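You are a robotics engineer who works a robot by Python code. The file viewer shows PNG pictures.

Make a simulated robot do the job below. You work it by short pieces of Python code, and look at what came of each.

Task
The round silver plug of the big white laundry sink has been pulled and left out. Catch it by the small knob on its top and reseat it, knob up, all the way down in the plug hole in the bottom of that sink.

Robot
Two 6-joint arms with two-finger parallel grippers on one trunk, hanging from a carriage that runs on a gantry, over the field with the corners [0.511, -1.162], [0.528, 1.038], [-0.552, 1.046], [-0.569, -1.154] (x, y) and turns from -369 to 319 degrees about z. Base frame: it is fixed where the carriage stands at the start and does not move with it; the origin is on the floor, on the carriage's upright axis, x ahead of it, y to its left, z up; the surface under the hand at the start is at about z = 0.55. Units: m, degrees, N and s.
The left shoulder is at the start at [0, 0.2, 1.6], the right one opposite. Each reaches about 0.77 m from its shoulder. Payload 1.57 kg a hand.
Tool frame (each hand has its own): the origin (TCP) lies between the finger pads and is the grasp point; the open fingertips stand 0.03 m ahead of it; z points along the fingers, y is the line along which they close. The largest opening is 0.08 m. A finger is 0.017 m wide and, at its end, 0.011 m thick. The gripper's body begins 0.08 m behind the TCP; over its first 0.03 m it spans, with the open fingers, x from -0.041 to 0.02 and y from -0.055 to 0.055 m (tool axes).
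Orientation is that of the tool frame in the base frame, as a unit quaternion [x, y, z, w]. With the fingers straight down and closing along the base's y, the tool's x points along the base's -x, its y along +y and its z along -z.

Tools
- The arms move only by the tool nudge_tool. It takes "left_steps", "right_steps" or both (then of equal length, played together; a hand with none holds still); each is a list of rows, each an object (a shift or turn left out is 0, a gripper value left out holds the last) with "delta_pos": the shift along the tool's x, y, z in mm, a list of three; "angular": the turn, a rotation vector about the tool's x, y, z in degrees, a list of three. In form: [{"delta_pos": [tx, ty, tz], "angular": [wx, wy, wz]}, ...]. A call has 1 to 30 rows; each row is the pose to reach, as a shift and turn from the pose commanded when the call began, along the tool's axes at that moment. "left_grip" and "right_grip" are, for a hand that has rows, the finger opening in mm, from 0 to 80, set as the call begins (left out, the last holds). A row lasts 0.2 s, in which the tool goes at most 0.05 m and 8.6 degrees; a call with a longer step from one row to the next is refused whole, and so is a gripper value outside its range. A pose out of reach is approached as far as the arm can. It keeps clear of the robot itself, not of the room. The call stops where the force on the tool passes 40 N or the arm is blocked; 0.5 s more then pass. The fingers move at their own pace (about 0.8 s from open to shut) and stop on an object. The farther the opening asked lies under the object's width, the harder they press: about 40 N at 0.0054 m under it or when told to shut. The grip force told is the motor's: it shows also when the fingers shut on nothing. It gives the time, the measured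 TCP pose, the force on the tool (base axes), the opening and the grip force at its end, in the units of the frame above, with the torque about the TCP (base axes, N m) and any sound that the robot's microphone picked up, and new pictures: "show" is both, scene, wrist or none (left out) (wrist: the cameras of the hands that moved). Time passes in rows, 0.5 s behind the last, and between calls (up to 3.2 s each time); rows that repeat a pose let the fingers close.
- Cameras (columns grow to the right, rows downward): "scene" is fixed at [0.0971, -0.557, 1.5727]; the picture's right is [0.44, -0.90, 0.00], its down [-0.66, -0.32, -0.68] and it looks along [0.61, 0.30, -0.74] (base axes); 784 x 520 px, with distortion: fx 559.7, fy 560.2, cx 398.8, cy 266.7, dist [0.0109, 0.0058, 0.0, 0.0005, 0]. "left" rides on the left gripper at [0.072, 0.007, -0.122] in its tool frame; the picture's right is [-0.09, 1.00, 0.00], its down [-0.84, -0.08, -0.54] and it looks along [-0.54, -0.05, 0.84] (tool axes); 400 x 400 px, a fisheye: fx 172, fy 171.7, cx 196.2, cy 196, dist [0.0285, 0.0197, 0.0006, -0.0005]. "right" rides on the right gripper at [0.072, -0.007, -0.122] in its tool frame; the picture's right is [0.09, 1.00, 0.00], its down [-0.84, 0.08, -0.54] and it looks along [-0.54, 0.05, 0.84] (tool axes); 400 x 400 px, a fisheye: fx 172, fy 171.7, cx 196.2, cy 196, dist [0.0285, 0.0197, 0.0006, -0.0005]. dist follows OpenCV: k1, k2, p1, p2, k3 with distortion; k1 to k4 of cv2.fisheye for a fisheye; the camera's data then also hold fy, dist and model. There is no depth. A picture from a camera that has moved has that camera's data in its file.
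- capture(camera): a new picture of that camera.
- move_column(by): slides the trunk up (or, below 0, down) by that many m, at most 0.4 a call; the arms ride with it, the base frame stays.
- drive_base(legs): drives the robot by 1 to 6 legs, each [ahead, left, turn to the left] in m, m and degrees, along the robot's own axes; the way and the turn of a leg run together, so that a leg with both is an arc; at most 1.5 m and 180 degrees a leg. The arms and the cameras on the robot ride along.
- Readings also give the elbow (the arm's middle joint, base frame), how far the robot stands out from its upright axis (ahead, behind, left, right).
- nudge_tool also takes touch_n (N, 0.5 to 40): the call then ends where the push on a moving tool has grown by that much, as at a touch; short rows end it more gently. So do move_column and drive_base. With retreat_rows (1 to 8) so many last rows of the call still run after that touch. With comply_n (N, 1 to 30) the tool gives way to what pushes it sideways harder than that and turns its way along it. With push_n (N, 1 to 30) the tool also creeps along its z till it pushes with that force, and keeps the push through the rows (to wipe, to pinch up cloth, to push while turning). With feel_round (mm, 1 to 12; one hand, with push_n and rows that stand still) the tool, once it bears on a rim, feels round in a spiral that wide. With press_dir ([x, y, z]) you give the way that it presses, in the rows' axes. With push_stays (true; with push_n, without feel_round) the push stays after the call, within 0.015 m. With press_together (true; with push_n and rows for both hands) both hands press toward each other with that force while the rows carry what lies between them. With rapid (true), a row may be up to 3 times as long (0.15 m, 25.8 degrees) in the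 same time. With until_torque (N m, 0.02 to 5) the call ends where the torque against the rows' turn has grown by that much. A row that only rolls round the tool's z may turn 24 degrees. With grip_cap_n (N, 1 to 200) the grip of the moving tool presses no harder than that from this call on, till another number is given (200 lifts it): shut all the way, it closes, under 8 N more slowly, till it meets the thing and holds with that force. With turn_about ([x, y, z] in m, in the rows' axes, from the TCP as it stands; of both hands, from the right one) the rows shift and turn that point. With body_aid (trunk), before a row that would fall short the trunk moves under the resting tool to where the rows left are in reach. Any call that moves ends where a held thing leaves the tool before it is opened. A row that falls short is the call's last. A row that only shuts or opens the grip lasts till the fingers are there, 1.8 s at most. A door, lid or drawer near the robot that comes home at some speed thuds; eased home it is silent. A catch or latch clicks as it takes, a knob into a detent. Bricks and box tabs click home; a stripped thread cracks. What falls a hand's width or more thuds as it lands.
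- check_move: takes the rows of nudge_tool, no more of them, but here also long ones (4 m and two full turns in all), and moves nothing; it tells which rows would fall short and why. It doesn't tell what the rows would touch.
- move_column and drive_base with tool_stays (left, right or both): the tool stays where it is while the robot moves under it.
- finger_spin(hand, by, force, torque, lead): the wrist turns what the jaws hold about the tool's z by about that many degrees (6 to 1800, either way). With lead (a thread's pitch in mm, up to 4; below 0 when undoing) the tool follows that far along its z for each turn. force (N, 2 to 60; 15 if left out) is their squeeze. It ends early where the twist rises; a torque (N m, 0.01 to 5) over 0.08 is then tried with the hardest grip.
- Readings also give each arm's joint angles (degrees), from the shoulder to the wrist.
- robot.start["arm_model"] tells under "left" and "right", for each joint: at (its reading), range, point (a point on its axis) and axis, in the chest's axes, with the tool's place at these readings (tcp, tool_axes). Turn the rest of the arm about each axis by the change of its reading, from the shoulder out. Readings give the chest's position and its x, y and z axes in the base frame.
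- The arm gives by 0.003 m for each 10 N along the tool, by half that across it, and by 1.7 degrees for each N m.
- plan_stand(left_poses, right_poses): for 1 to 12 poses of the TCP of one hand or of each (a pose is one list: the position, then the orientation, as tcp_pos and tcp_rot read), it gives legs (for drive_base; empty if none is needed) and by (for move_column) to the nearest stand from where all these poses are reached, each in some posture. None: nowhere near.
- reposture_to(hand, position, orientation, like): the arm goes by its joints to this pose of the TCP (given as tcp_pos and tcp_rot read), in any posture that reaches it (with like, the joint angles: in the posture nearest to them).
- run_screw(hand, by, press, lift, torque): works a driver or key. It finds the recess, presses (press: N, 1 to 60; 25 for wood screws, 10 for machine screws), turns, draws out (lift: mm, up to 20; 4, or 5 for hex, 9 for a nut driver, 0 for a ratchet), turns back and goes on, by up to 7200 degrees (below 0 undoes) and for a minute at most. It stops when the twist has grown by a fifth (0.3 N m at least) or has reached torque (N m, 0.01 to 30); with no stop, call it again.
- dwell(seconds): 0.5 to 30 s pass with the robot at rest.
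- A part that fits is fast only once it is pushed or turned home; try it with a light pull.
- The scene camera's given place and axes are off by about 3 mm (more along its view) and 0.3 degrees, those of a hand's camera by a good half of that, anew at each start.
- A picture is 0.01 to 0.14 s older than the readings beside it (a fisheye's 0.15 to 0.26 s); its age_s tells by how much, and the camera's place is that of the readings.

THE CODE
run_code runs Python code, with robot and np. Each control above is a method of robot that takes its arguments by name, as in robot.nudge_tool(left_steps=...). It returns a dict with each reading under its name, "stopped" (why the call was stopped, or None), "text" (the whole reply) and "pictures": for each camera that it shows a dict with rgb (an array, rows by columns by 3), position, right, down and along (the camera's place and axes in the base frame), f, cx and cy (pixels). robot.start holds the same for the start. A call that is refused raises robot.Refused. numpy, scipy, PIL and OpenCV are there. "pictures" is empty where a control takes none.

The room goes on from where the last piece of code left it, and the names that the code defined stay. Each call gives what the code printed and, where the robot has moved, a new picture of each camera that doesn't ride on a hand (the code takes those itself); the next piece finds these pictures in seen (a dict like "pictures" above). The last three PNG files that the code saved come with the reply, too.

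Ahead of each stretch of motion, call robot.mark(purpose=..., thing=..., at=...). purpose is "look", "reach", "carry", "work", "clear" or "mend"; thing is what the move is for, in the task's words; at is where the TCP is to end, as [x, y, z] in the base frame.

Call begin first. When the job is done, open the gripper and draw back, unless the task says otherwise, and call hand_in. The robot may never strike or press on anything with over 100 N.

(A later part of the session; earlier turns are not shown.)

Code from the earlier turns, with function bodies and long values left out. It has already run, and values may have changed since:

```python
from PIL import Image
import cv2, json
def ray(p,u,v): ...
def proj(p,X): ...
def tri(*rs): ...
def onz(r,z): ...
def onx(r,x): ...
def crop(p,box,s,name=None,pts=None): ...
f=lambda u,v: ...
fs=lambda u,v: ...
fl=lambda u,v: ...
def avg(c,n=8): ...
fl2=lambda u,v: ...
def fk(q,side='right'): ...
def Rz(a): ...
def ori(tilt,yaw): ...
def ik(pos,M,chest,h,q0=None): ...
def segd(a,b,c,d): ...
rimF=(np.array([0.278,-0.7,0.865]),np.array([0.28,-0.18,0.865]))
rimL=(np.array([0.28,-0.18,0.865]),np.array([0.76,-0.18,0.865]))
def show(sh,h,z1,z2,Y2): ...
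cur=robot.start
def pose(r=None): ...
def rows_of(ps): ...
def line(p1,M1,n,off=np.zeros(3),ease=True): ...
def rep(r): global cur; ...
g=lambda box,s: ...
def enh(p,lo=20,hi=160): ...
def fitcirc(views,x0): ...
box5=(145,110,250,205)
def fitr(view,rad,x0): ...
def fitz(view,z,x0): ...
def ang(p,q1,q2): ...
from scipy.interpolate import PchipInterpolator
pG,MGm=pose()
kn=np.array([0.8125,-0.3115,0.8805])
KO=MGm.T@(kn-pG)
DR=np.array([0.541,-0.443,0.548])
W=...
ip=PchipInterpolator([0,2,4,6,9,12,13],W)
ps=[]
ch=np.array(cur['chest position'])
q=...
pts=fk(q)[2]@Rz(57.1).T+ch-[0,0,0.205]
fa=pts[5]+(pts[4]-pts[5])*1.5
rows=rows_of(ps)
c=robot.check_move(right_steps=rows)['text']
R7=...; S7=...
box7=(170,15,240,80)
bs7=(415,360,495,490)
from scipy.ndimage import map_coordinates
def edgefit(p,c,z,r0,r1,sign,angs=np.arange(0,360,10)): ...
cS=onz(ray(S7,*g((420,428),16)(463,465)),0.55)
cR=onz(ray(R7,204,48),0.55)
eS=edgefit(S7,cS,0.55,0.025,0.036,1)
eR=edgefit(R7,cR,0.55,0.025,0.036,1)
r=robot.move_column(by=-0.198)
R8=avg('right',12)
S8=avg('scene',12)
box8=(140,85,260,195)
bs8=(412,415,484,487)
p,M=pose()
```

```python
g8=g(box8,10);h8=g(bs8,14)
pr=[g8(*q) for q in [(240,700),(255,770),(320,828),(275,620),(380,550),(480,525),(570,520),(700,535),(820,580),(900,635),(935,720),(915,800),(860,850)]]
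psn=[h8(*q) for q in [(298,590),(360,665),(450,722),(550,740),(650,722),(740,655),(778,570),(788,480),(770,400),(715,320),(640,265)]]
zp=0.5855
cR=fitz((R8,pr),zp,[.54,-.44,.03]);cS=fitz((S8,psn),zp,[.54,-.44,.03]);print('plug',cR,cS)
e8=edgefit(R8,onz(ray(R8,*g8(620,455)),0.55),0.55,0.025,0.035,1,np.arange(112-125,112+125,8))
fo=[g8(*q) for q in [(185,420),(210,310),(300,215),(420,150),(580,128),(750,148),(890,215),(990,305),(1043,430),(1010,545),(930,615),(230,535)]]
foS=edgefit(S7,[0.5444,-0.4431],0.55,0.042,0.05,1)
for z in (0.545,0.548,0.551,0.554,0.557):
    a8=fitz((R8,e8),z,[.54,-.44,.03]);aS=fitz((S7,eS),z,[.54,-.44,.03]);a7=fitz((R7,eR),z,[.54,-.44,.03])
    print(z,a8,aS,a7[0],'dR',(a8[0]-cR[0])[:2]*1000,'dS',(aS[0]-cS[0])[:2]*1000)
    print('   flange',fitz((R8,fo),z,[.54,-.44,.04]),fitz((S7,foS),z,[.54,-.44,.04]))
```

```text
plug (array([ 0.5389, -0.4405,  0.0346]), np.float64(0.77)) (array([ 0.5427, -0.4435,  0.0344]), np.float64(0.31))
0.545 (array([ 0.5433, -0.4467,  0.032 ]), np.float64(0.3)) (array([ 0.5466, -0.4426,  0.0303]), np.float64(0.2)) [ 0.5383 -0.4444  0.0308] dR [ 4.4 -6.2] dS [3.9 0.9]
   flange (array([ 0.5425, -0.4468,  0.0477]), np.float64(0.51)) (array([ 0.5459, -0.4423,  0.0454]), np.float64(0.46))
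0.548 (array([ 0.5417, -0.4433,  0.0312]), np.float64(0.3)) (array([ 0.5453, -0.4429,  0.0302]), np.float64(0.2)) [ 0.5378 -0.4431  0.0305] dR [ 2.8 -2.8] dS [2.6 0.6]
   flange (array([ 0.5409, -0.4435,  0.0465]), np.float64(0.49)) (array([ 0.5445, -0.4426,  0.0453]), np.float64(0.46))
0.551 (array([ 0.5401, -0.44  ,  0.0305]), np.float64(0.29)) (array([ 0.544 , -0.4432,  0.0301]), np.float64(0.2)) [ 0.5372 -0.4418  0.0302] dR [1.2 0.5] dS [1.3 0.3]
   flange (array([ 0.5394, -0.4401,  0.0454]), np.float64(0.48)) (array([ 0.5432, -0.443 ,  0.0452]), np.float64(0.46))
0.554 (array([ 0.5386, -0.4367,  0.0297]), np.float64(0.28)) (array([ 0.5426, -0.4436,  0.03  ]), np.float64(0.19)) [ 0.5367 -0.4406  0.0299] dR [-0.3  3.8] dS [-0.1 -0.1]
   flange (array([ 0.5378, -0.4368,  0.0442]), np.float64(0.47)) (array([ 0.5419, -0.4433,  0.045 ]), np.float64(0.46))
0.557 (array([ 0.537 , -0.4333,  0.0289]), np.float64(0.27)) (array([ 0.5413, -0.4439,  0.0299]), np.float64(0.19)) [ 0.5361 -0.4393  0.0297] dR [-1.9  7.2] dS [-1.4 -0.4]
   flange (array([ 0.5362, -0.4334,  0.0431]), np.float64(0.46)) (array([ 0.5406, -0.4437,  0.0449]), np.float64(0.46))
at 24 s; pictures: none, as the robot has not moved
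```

```python
p8,M8=pose();dxy=np.array([0.0012,0.0004,0])
ps=[(p8+dxy-[0,0,d/1000],M8) for d in (12,22,26,28,30,31.5,33,34.5,36,37.5)]
rows=rows_of(ps);c=robot.check_move(right_steps=rows)['text'];print(c,ik(*ps[-1],np.array(cur['chest position']),57.1,cur['right_joint angles']))
if 'short' not in c:
    robot.mark(purpose='carry',thing='silver plug into the plug hole',at=(p8+dxy-[0,0,0.032]).tolist())
    r=robot.nudge_tool(right_steps=rows,touch_n=5);rep(r)
    R9=avg('right',12);S9=avg('scene',12)
    crop(enh(R9),(135,110,265,200),10,'r.png');crop(enh(S9,20,190),bs8,14,'s.png')
    p,M=pose();print(p+M@KO,p-p8)
```

```text
every row is in reach (array([ 58.3,   2.6,   0. ,  28.2, -73.5, -38. , 130.1]), np.float64(0.0), array([ 0.388, -0.296,  0.976]), array([ 0.48 , -0.298,  0.757]))
stopped stopped in row 10 (right hand): the force on the tool changed by as much as was asked; the commanded pose now lies on the row's line, as far along as the tool got
time 26.6
left_tcp_pos [0.1297, 0.1145, 0.7198]
right_tcp_pos [0.5358, -0.4308, 0.5883]
right_tcp_rot [0.525, 0.779, -0.192, 0.283]
right_force [0.1, 0.2, 0.4]
right_ft_torque [-0.06, -0.03, -0.01]
right_gripper_width 0.0196
right_gripper_force 31.1
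right_joint angles [58.1, 0.6, 0.0, 33.6, -69.4, -39.4, 125.2]
right_elbow [0.3782, -0.2967, 0.9742]
right joints allow a turn about the tool's z of [40.0, -300.0]
trunk travel left (down, up) [-0.276, 0.36]
robot x, y, heading [0.1752, -0.189, 57.1]
stands out [0.295, 0.157, 0.263, 0.47]
chest position [0.1737, -0.1863, 1.2765]
stopped in row 10 (right hand) the force on the tool changed by as much as was asked; the commanded pose now lies on the row's line, as far along as the tool got
[ 0.54097577 -0.44375987  0.57033606] [ 0.0029  0.0011 -0.0332]
at 27 s; pictures: scene, r.png, s.png
```

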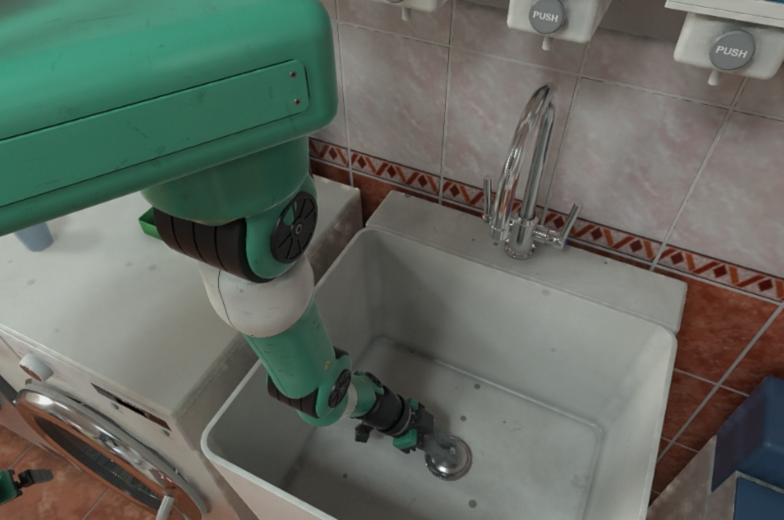

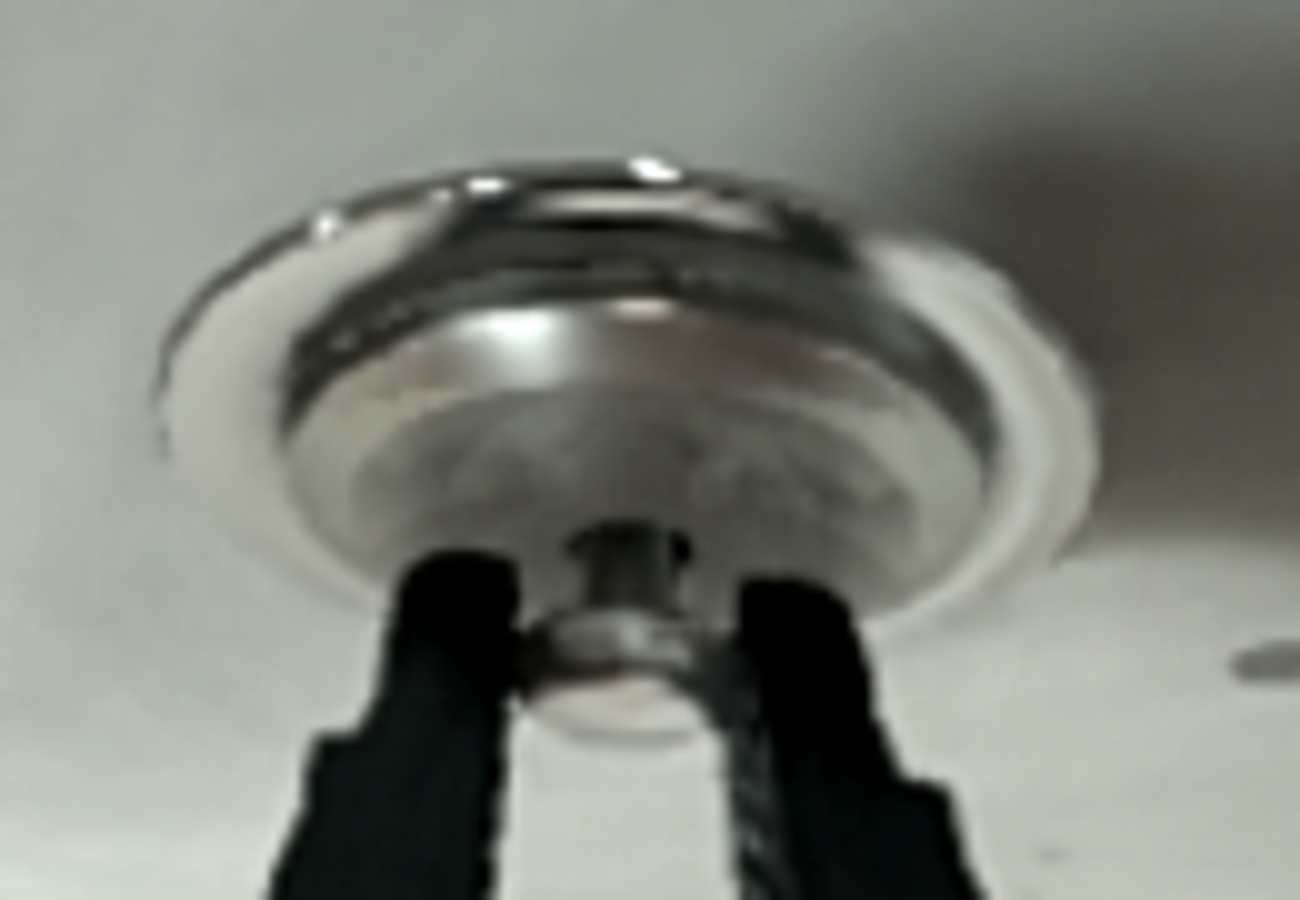

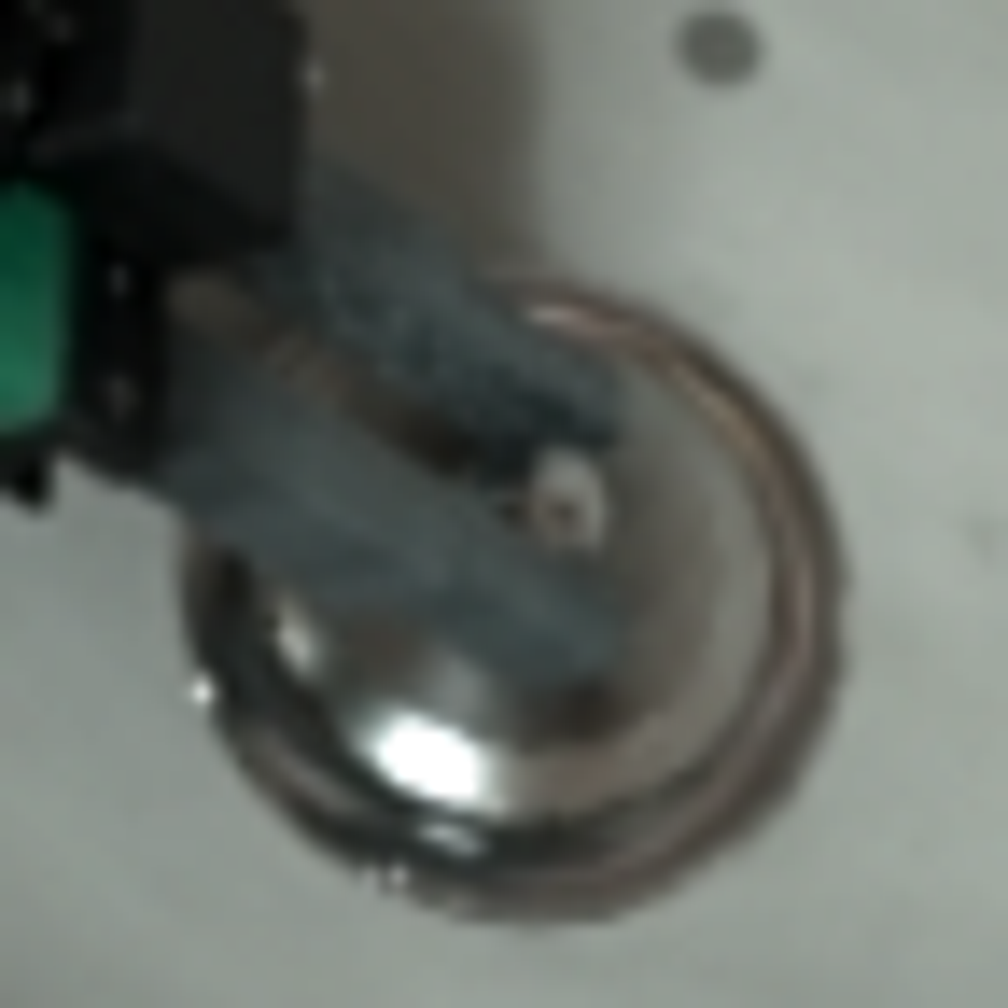

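```python
g9=g((135,110),10)
fo9=[g9(*q) for q in [(155,410),(185,315),(280,232),(420,178),(600,157),(760,185),(900,228),(1010,290),(1085,380),(1102,450),(1060,555),(960,615),(220,540),(330,600)]]
ps9=[h8(*q) for q in [(272,640),(330,735),(420,805),(520,825),(620,805),(720,740),(770,640),(772,550),(735,450),(660,375)]]
p,M=pose();zp9=zp+(p-p8)[2]
print('hand: plug',fitz((R9,pr),zp9,[.54,-.44,.03]),'flange',fitz((R9,fo9),0.551,[.54,-.44,.04]),fitr((R9,fo9),0.0454,[.54,-.44,.55]))
print('scene: plug',fitz((S9,ps9),zp9,[.54,-.44,.03]),'flange',fitz((S7,foS),0.551,[.54,-.44,.04]))
print('floor spot',tri(ray(S9,*h8(720,45)),ray(R9,*g9(1280,662))),tri(ray(R7,489/2-.5,136/2-.5),ray(R9,*g9(1280,662))))
print('flange 2 views',fitcirc([(R9,fo9),(S7,foS[::3])],[.54,-.44,.55,.045]),'plug 2 views',fitcirc([(R9,pr),(S9,ps9)],[.54,-.44,.55,.035]))
inner=edgefit(R8,onz(ray(R8,*g8(612,470)),0.553),0.553,0.016,0.026,-1,np.arange(112-110,112+110,8))
iS=edgefit(S7,[0.5444,-0.4431],0.551,0.016,0.026,-1)
ri=fitz((S7,iS),0.551,[.54,-.44,.02]);print('inner',ri,fitr((R8,inner),ri[0][2]*1.013,[.54,-.44,.55]))
for z in(0.551,0.553,0.555):print(z,fitz((R8,inner),z,[.54,-.44,.02]))
def ortho(p,c,z,h=0.055,n=700):
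    xs=np.linspace(h,-h,n);X,Y=np.meshgrid(xs,xs,indexing='ij')
    uv=proj(p,np.c_[c[0]+X.ravel(),c[1]+Y.ravel(),np.full(n*n,z)]).astype(np.float32).reshape(n,n,2)
    im=cv2.remap(p['rgb'],uv[...,0].copy(),uv[...,1].copy(),cv2.INTER_CUBIC)
    for rr in(0.0345,0.045):
        for t in np.radians(np.arange(0,360,6)):cv2.circle(im,(int(n/2+rr/h*n/2*np.cos(t)),int(n/2+rr/h*n/2*np.sin(t))),1,(0,255,0),-1)
    return im
Image.fromarray(np.vstack([np.hstack([ortho(enh(R8),[0.5398,-0.44],0.551),ortho(enh(S7,20,190),[0.5436,-0.4431],0.551)]),np.hstack([ortho(enh(R9),[0.5408,-0.44],0.551),ortho(enh(S9,20,190),[0.5436,-0.4431],0.551)])])).save('r.png')
```

```text
hand: plug (array([ 0.5428, -0.4402,  0.0349]), np.float64(0.81)) flange (array([ 0.5412, -0.4399,  0.0459]), np.float64(0.46)) (array([ 0.5405, -0.4384,  0.552 ]), np.float64(0.46))
scene: plug (array([ 0.5456, -0.4426,  0.0349]), np.float64(0.27)) flange (array([ 0.5432, -0.443 ,  0.0452]), np.float64(0.46))
floor spot (array([ 0.631 , -0.439 ,  0.5477]), [0.0006, 0.0006]) (array([ 0.6227, -0.4358,  0.5511]), [0.0026, 0.0026])
flange 2 views (array([ 0.543 , -0.4425,  0.5493,  0.0461]), np.float64(1.16)) plug 2 views (array([ 0.545 , -0.4425,  0.5508,  0.0352]), np.float64(1.18))
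inner (array([ 0.5449, -0.443 ,  0.0208]), np.float64(0.35)) (array([ 0.5424, -0.4453,  0.5468]), np.float64(0.45))
0.551 (array([ 0.5402, -0.4406,  0.0203]), np.float64(0.43))
0.553 (array([ 0.5391, -0.4384,  0.02  ]), np.float64(0.42))
0.555 (array([ 0.5381, -0.4361,  0.0196]), np.float64(0.42))
at 27 s; pictures: r.png
```

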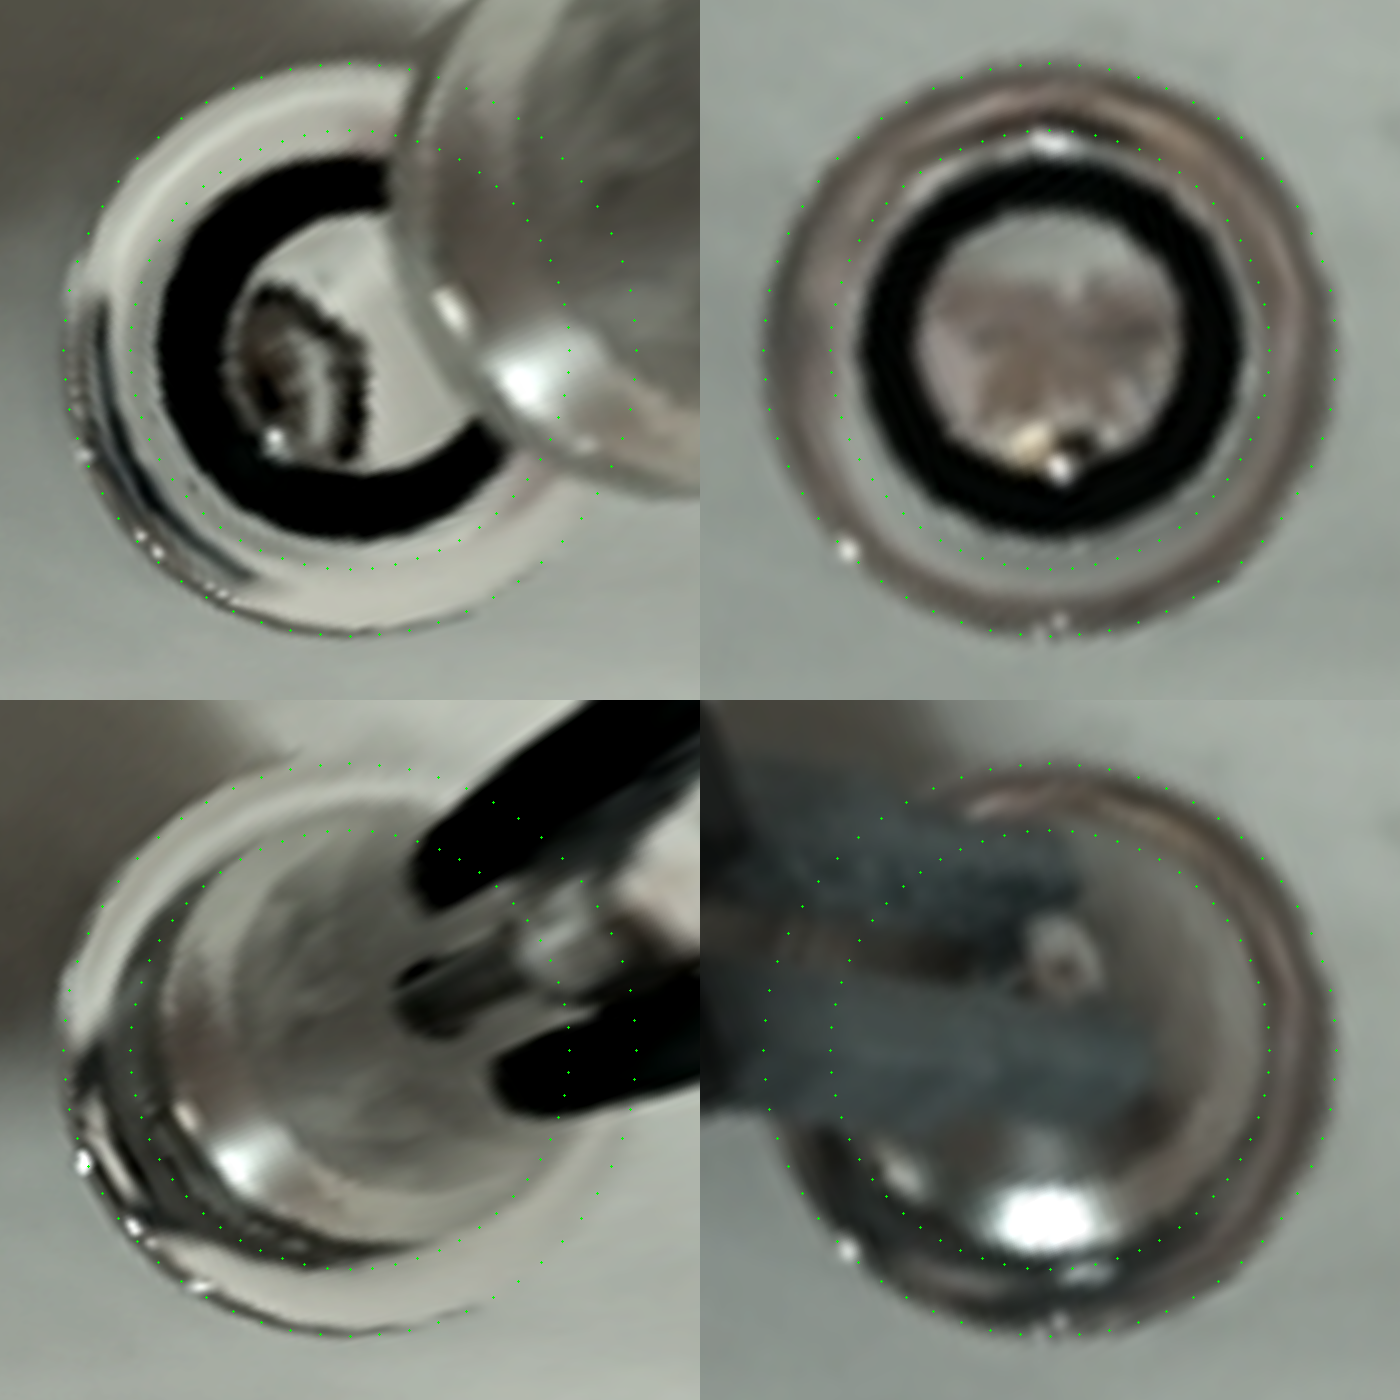

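```python
p9,M9=pose();sh=np.array([-0.0018,0,0])
robot.mark(purpose='work',thing='press the silver plug all the way down in the plug hole',at=(p9+sh-[0,0,0.002]).tolist())
rows=rows_of([(p9+sh,M9)]*6)
r=robot.nudge_tool(right_steps=rows,push_n=12,press_dir=(M9.T@[0,0,-1]).tolist());rep(r)
R10=avg('right',12);S10=avg('scene',12)
crop(enh(R10),(135,110,265,200),10,'r.png');crop(enh(S10,20,190),bs8,14,'s.png')
p,M=pose();print(p+M@KO,p-p9)
```

```text
stopped None
time 28.2
left_tcp_pos [0.1305, 0.1136, 0.7189]
right_tcp_pos [0.5367, -0.4328, 0.588]
right_tcp_rot [0.523, 0.779, -0.194, 0.287]
right_force [-1.3, 1.0, 17.0]
right_mean force [-0.08, 1.14, 12.49]
right_ft_torque [-0.12, -0.02, 0.09]
right_gripper_width 0.0196
right_gripper_force 31.5
right_joint angles [57.6, 1.0, 0.0, 31.9, -71.1, -39.3, 127.6]
right_elbow [0.3774, -0.2942, 0.9742]
right joints allow a turn about the tool's z of [40.0, -300.0]
trunk travel left (down, up) [-0.276, 0.36]
robot x, y, heading [0.1751, -0.189, 57.1]
stands out [0.295, 0.157, 0.262, 0.469]
chest position [0.1734, -0.1876, 1.2774]
[ 0.54198185 -0.4458927   0.57016371] [ 0.0009 -0.002  -0.0003]
at 28 s; pictures: scene, r.png, s.png
```

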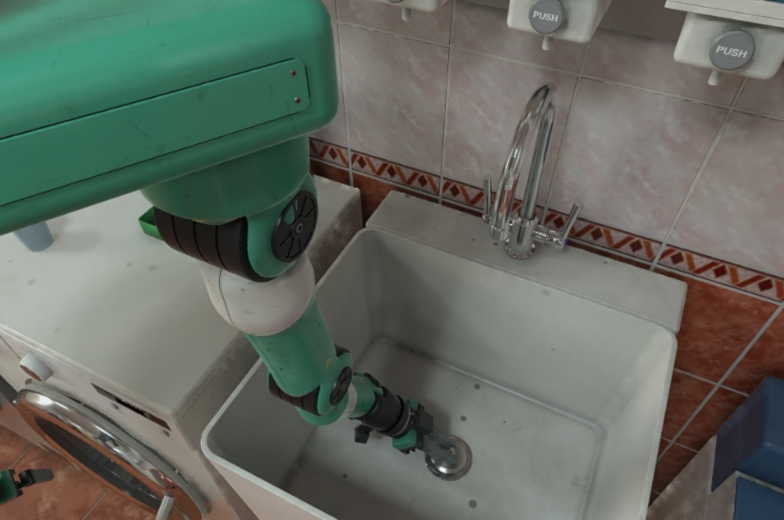

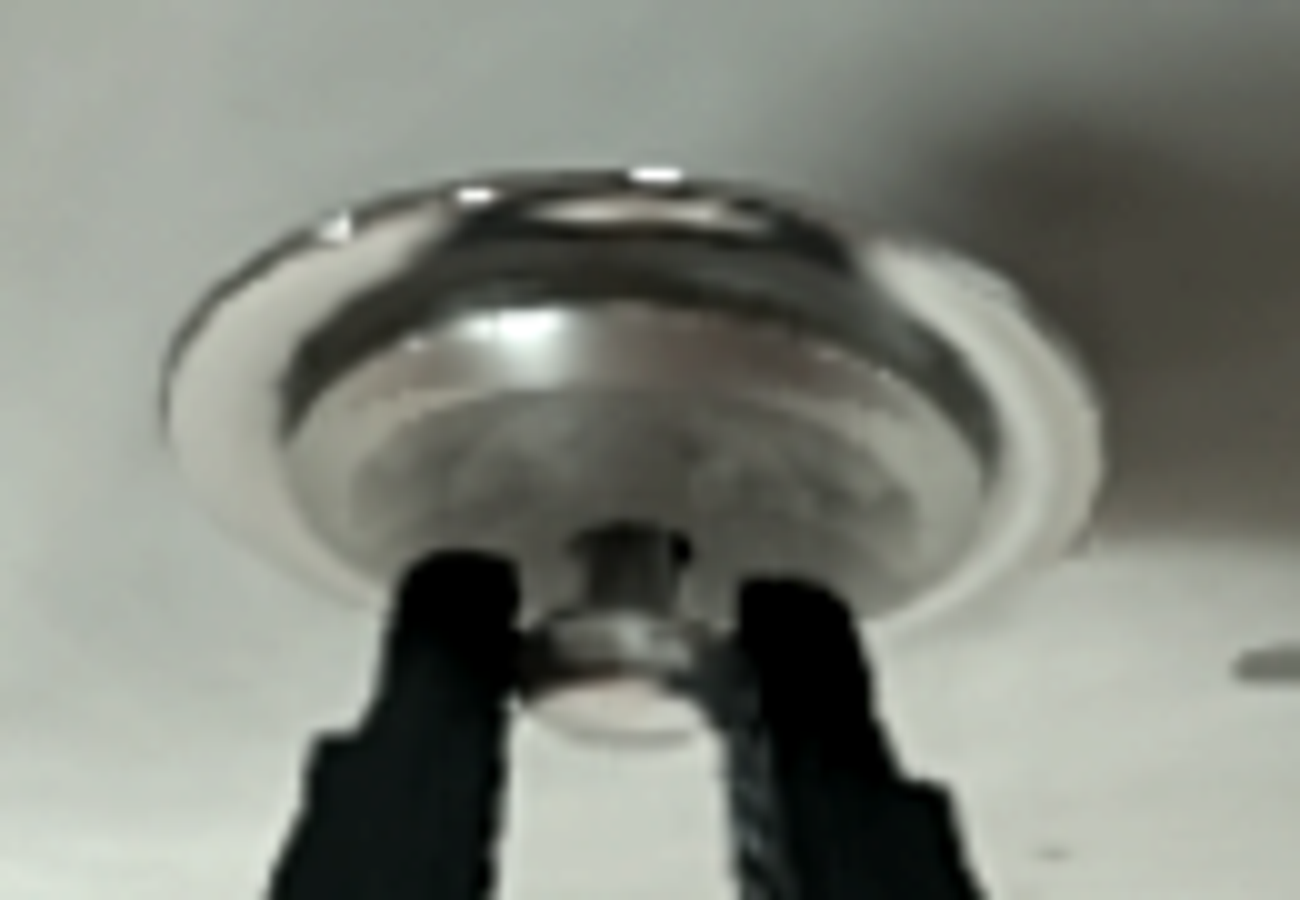

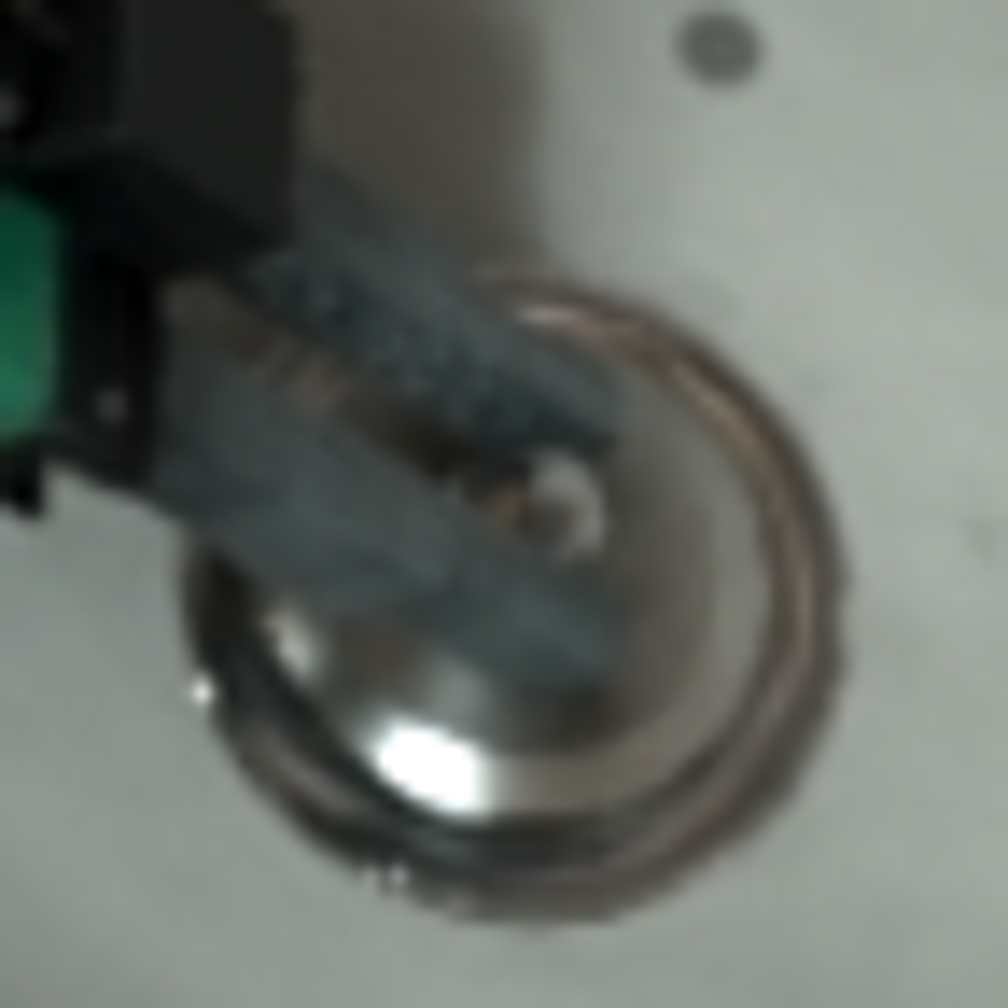

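```python
fo10=[g9(*q) for q in [(160,410),(188,320),(280,240),(420,187),(600,166),(760,190),(900,235),(1010,295),(1088,385),(1105,455),(1062,558),(960,618),(222,540),(330,602)]]
ps10=[h8(*q) for q in [(266,640),(328,740),(420,810),(520,828),(620,808),(720,742),(768,640),(770,550),(735,455),(660,380)]]
for dz in (0,0.001,0.002,0.003):
    a1=fitz((R10,pr),0.551+dz,[.54,-.44,.03])[0];a2=fitz((R10,fo10),0.551,[.54,-.44,.04])[0]
    b1=fitz((S10,ps10),0.551+dz,[.54,-.44,.03])[0];b2=np.array([0.5436,-0.4431,0])
    print(dz,(a1-a2)[:2]*1000,(b1-b2)[:2]*1000)
Image.fromarray(np.hstack([ortho(enh(R10),a2[:2],0.551),ortho(enh(S10,20,190),[0.5436,-0.4431],0.551)])).save('r.png')
crop(enh(R8,0,200),(175,108,230,145),22,'l.png')
```

```text
0 [ 1.9 -1.7] [2.  0.9]
0.001 [ 1.1 -0.1] [1.6 0.8]
0.002 [0.4 1.6] [1.2 0.6]
0.003 [-0.4  3.2] [0.7 0.5]
at 28 s; pictures: r.png, l.png
```

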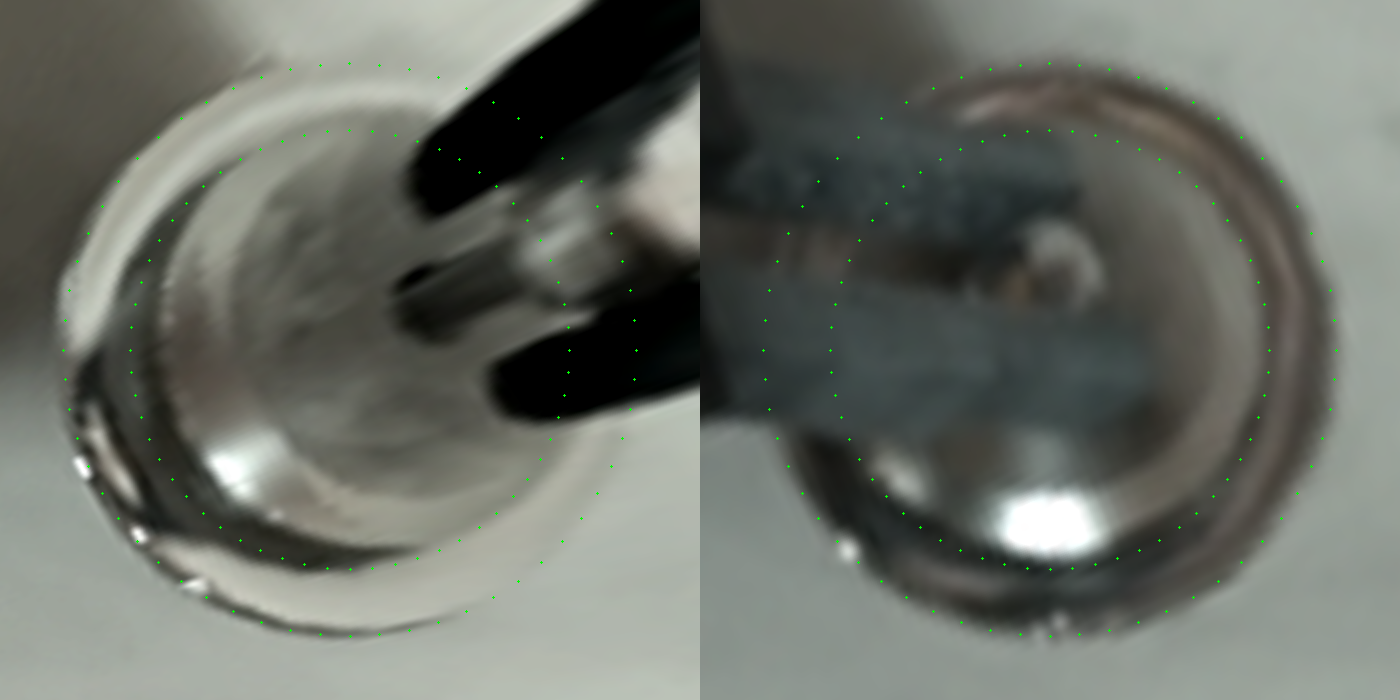

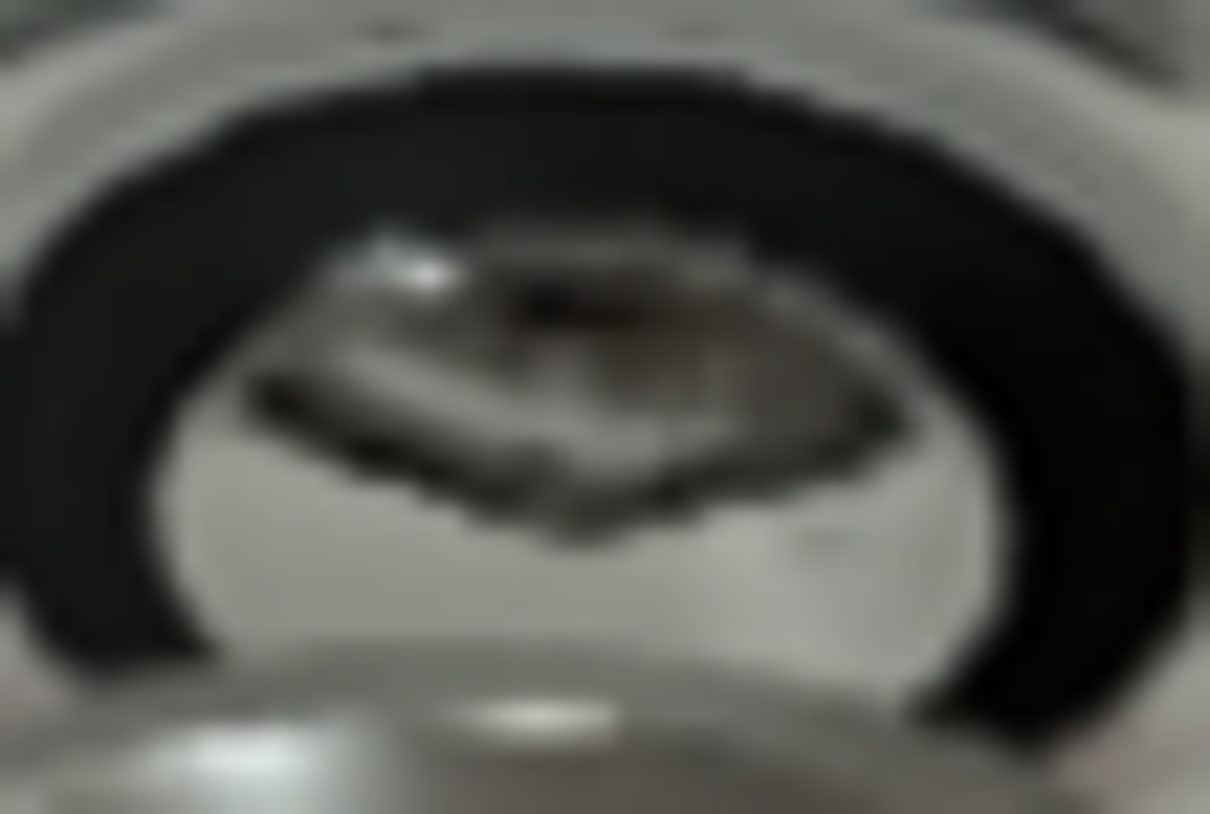

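```python
r=robot.capture(camera='right');print(r['text'])
p10,M10=pose()
up=np.array([0,0,1.]);back=-M10[:,2]*[1,1,0];back/=np.linalg.norm(back)
ps=[(p10+up*u/1000+back*b_/1000,M10) for u,b_ in [(1,0),(2,0),(2.5,0),(3,0),(12,1),(28,3),(36,4)]]
print(robot.check_move(right_steps=rows_of(ps))['text'])
ch=np.array(cur['chest position']);q=ik(*ps[-1],ch,57.1,cur['right_joint angles'])[0]
pts=fk(q)[2]@Rz(57.1).T+ch;fa=pts[5]+(pts[4]-pts[5])*1.5;print(q,segd(fa,pts[5],*rimF))
```

```text
taken
every row is in reach
[ 56.1  -9.6   0.   59.1 -54.9 -47.8 106.6] 0.0773047442039249
at 28 s; pictures: scene
```

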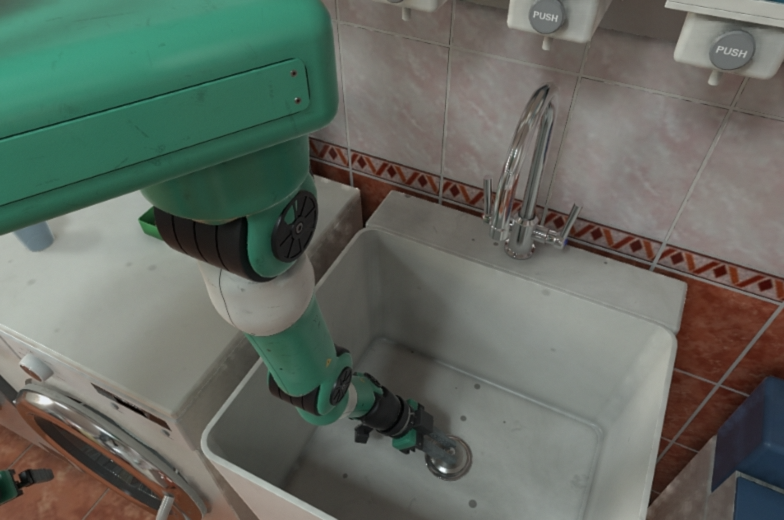

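```python
robot.mark(purpose='clear',thing='silver plug seated in the plug hole',at=(ps[-1][0]+[0,0,0.22]).tolist())
r=robot.nudge_tool(right_steps=rows_of(ps),right_grip=80);rep(r)
R11=avg('right',12);S11=avg('scene',12)
crop(enh(R11),(140,85,260,175),11,'r.png');crop(enh(S11,20,190),bs8,14,'s.png')
```

```text
stopped None
time 30.0
left_tcp_pos [0.1296, 0.115, 0.72]
right_tcp_pos [0.5311, -0.4279, 0.6198]
right_tcp_rot [0.524, 0.78, -0.191, 0.282]
right_force [-0.3, 0.2, -0.1]
right_ft_torque [-0.05, 0.03, 0.01]
right_gripper_width 0.08
right_gripper_force 0.0
right_joint angles [57.1, -10.0, 0.0, 59.2, -54.4, -47.1, 105.8]
right_elbow [0.3244, -0.2954, 0.9719]
right joints allow a turn about the tool's z of [60.0, -280.0]
trunk travel left (down, up) [-0.276, 0.36]
robot x, y, heading [0.1752, -0.189, 57.1]
stands out [0.295, 0.157, 0.263, 0.482]
chest position [0.1728, -0.1862, 1.2761]
at 30 s; pictures: scene, r.png, s.png
```

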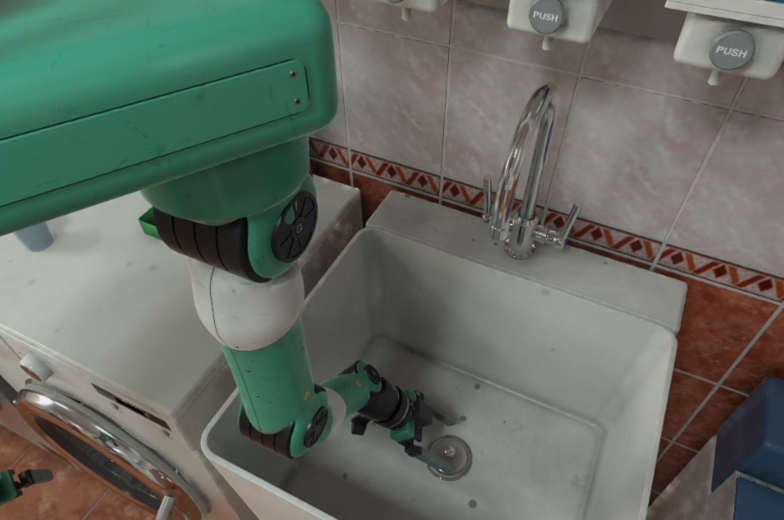

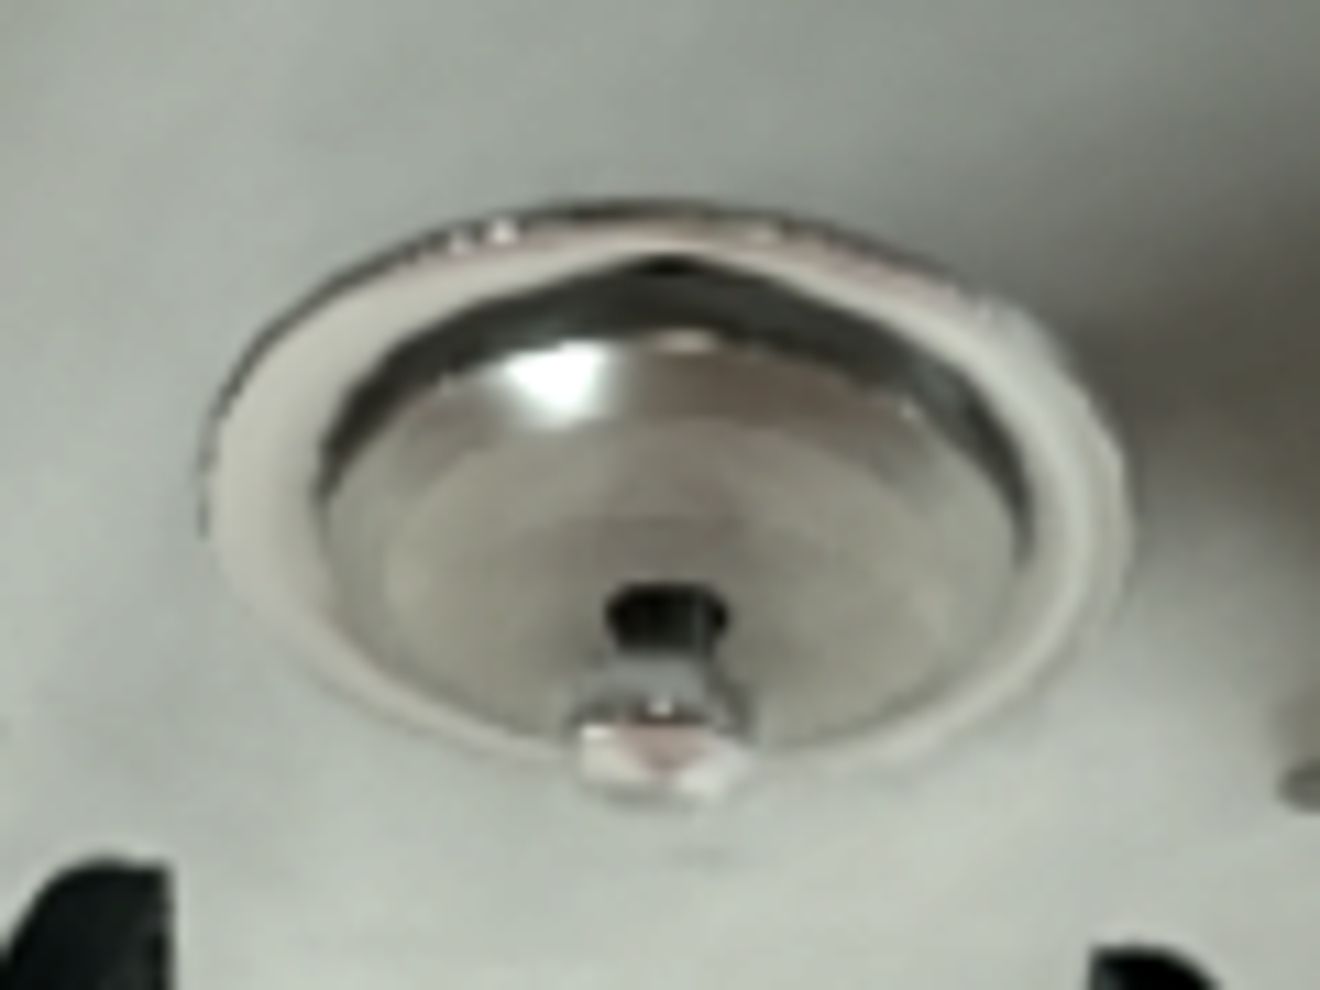

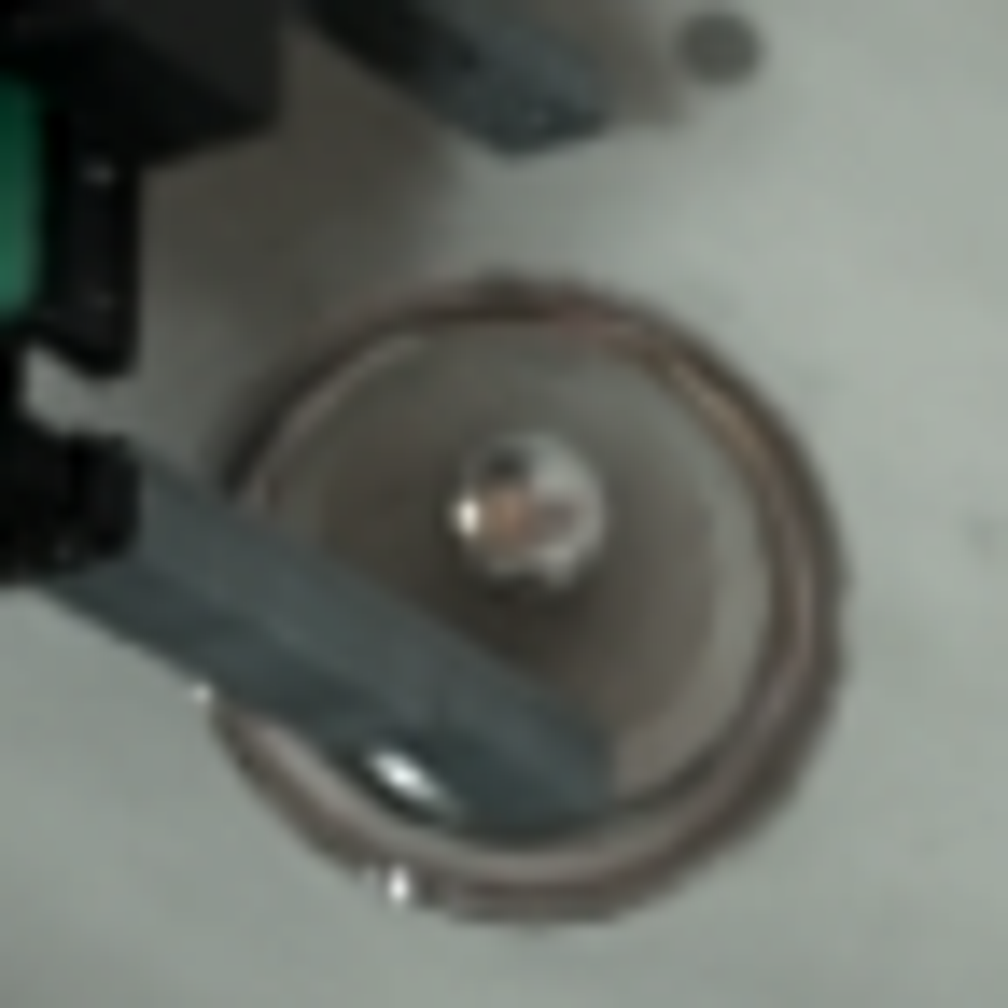

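```python
r=robot.move_column(by=0.22);rep(r)
R12=avg('right');S12=avg('scene')
crop(enh(R12),(170,10,240,75),14,'r.png');crop(enh(S12,20,190),bs8,12,'s.png')
```

```text
stopped None
time 33.1
left_tcp_pos [0.1288, 0.1149, 0.9394]
right_tcp_pos [0.532, -0.4284, 0.8395]
right_tcp_rot [0.524, 0.78, -0.192, 0.284]
right_force [0.3, 0.0, 0.6]
right_ft_torque [-0.01, -0.03, 0.01]
right_gripper_width 0.08
right_gripper_force 0.1
right_joint angles [57.0, -9.8, 0.0, 58.7, -54.9, -46.9, 106.5]
right_elbow [0.3232, -0.2954, 1.1911]
trunk travel left (down, up) [-0.496, 0.14]
robot x, y, heading [0.1752, -0.189, 57.1]
stands out [0.295, 0.157, 0.263, 0.482]
chest position [0.1741, -0.1872, 1.4978]
at 33 s; pictures: scene, r.png, s.png
```

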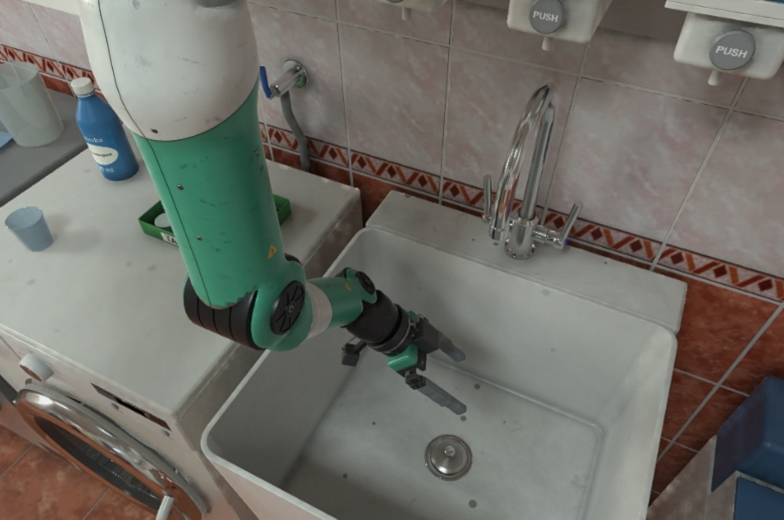

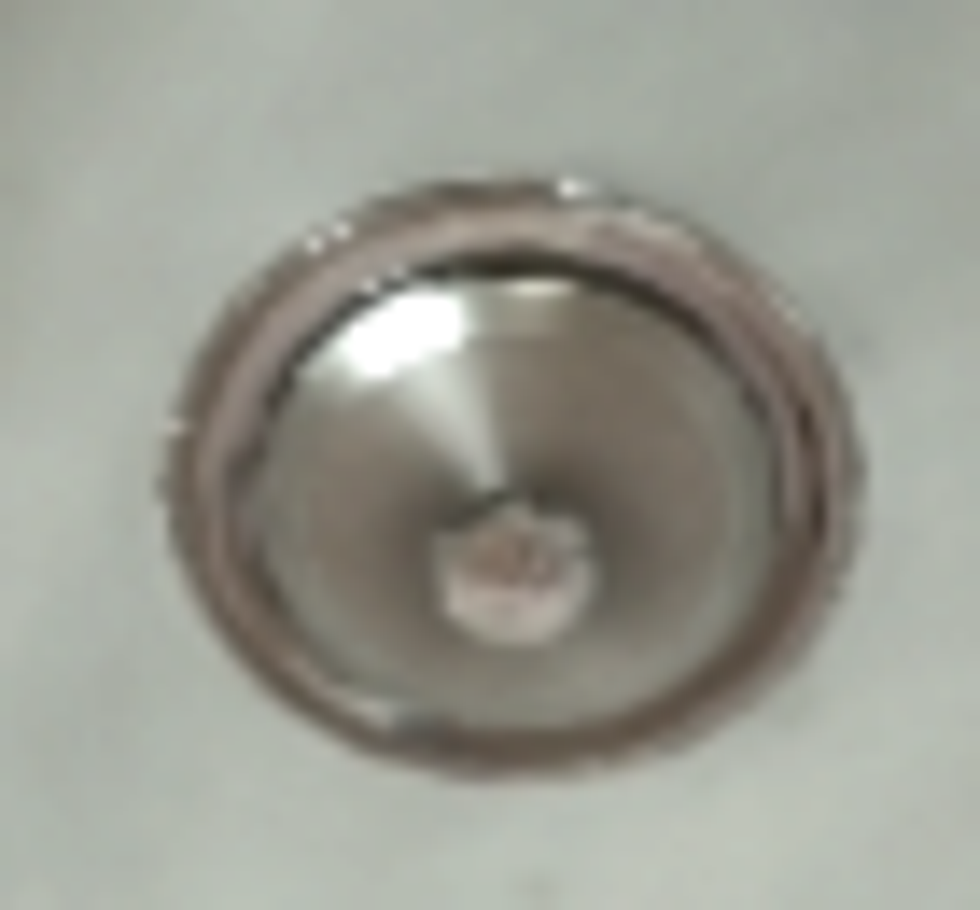

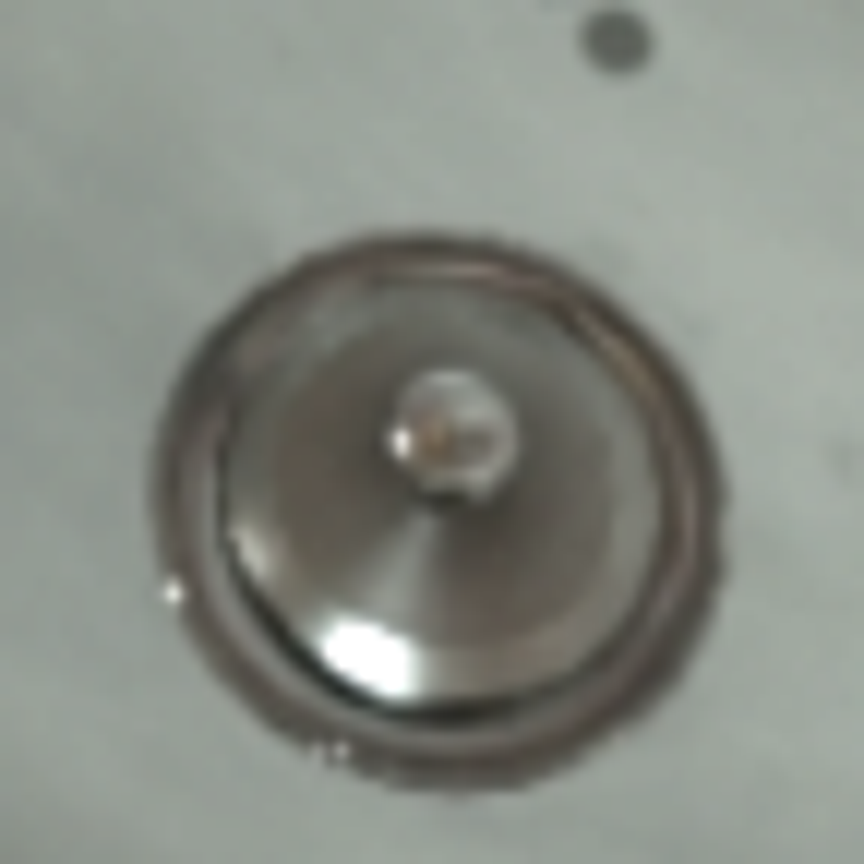

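Request:
hand_in()

```text
Handed in.
```

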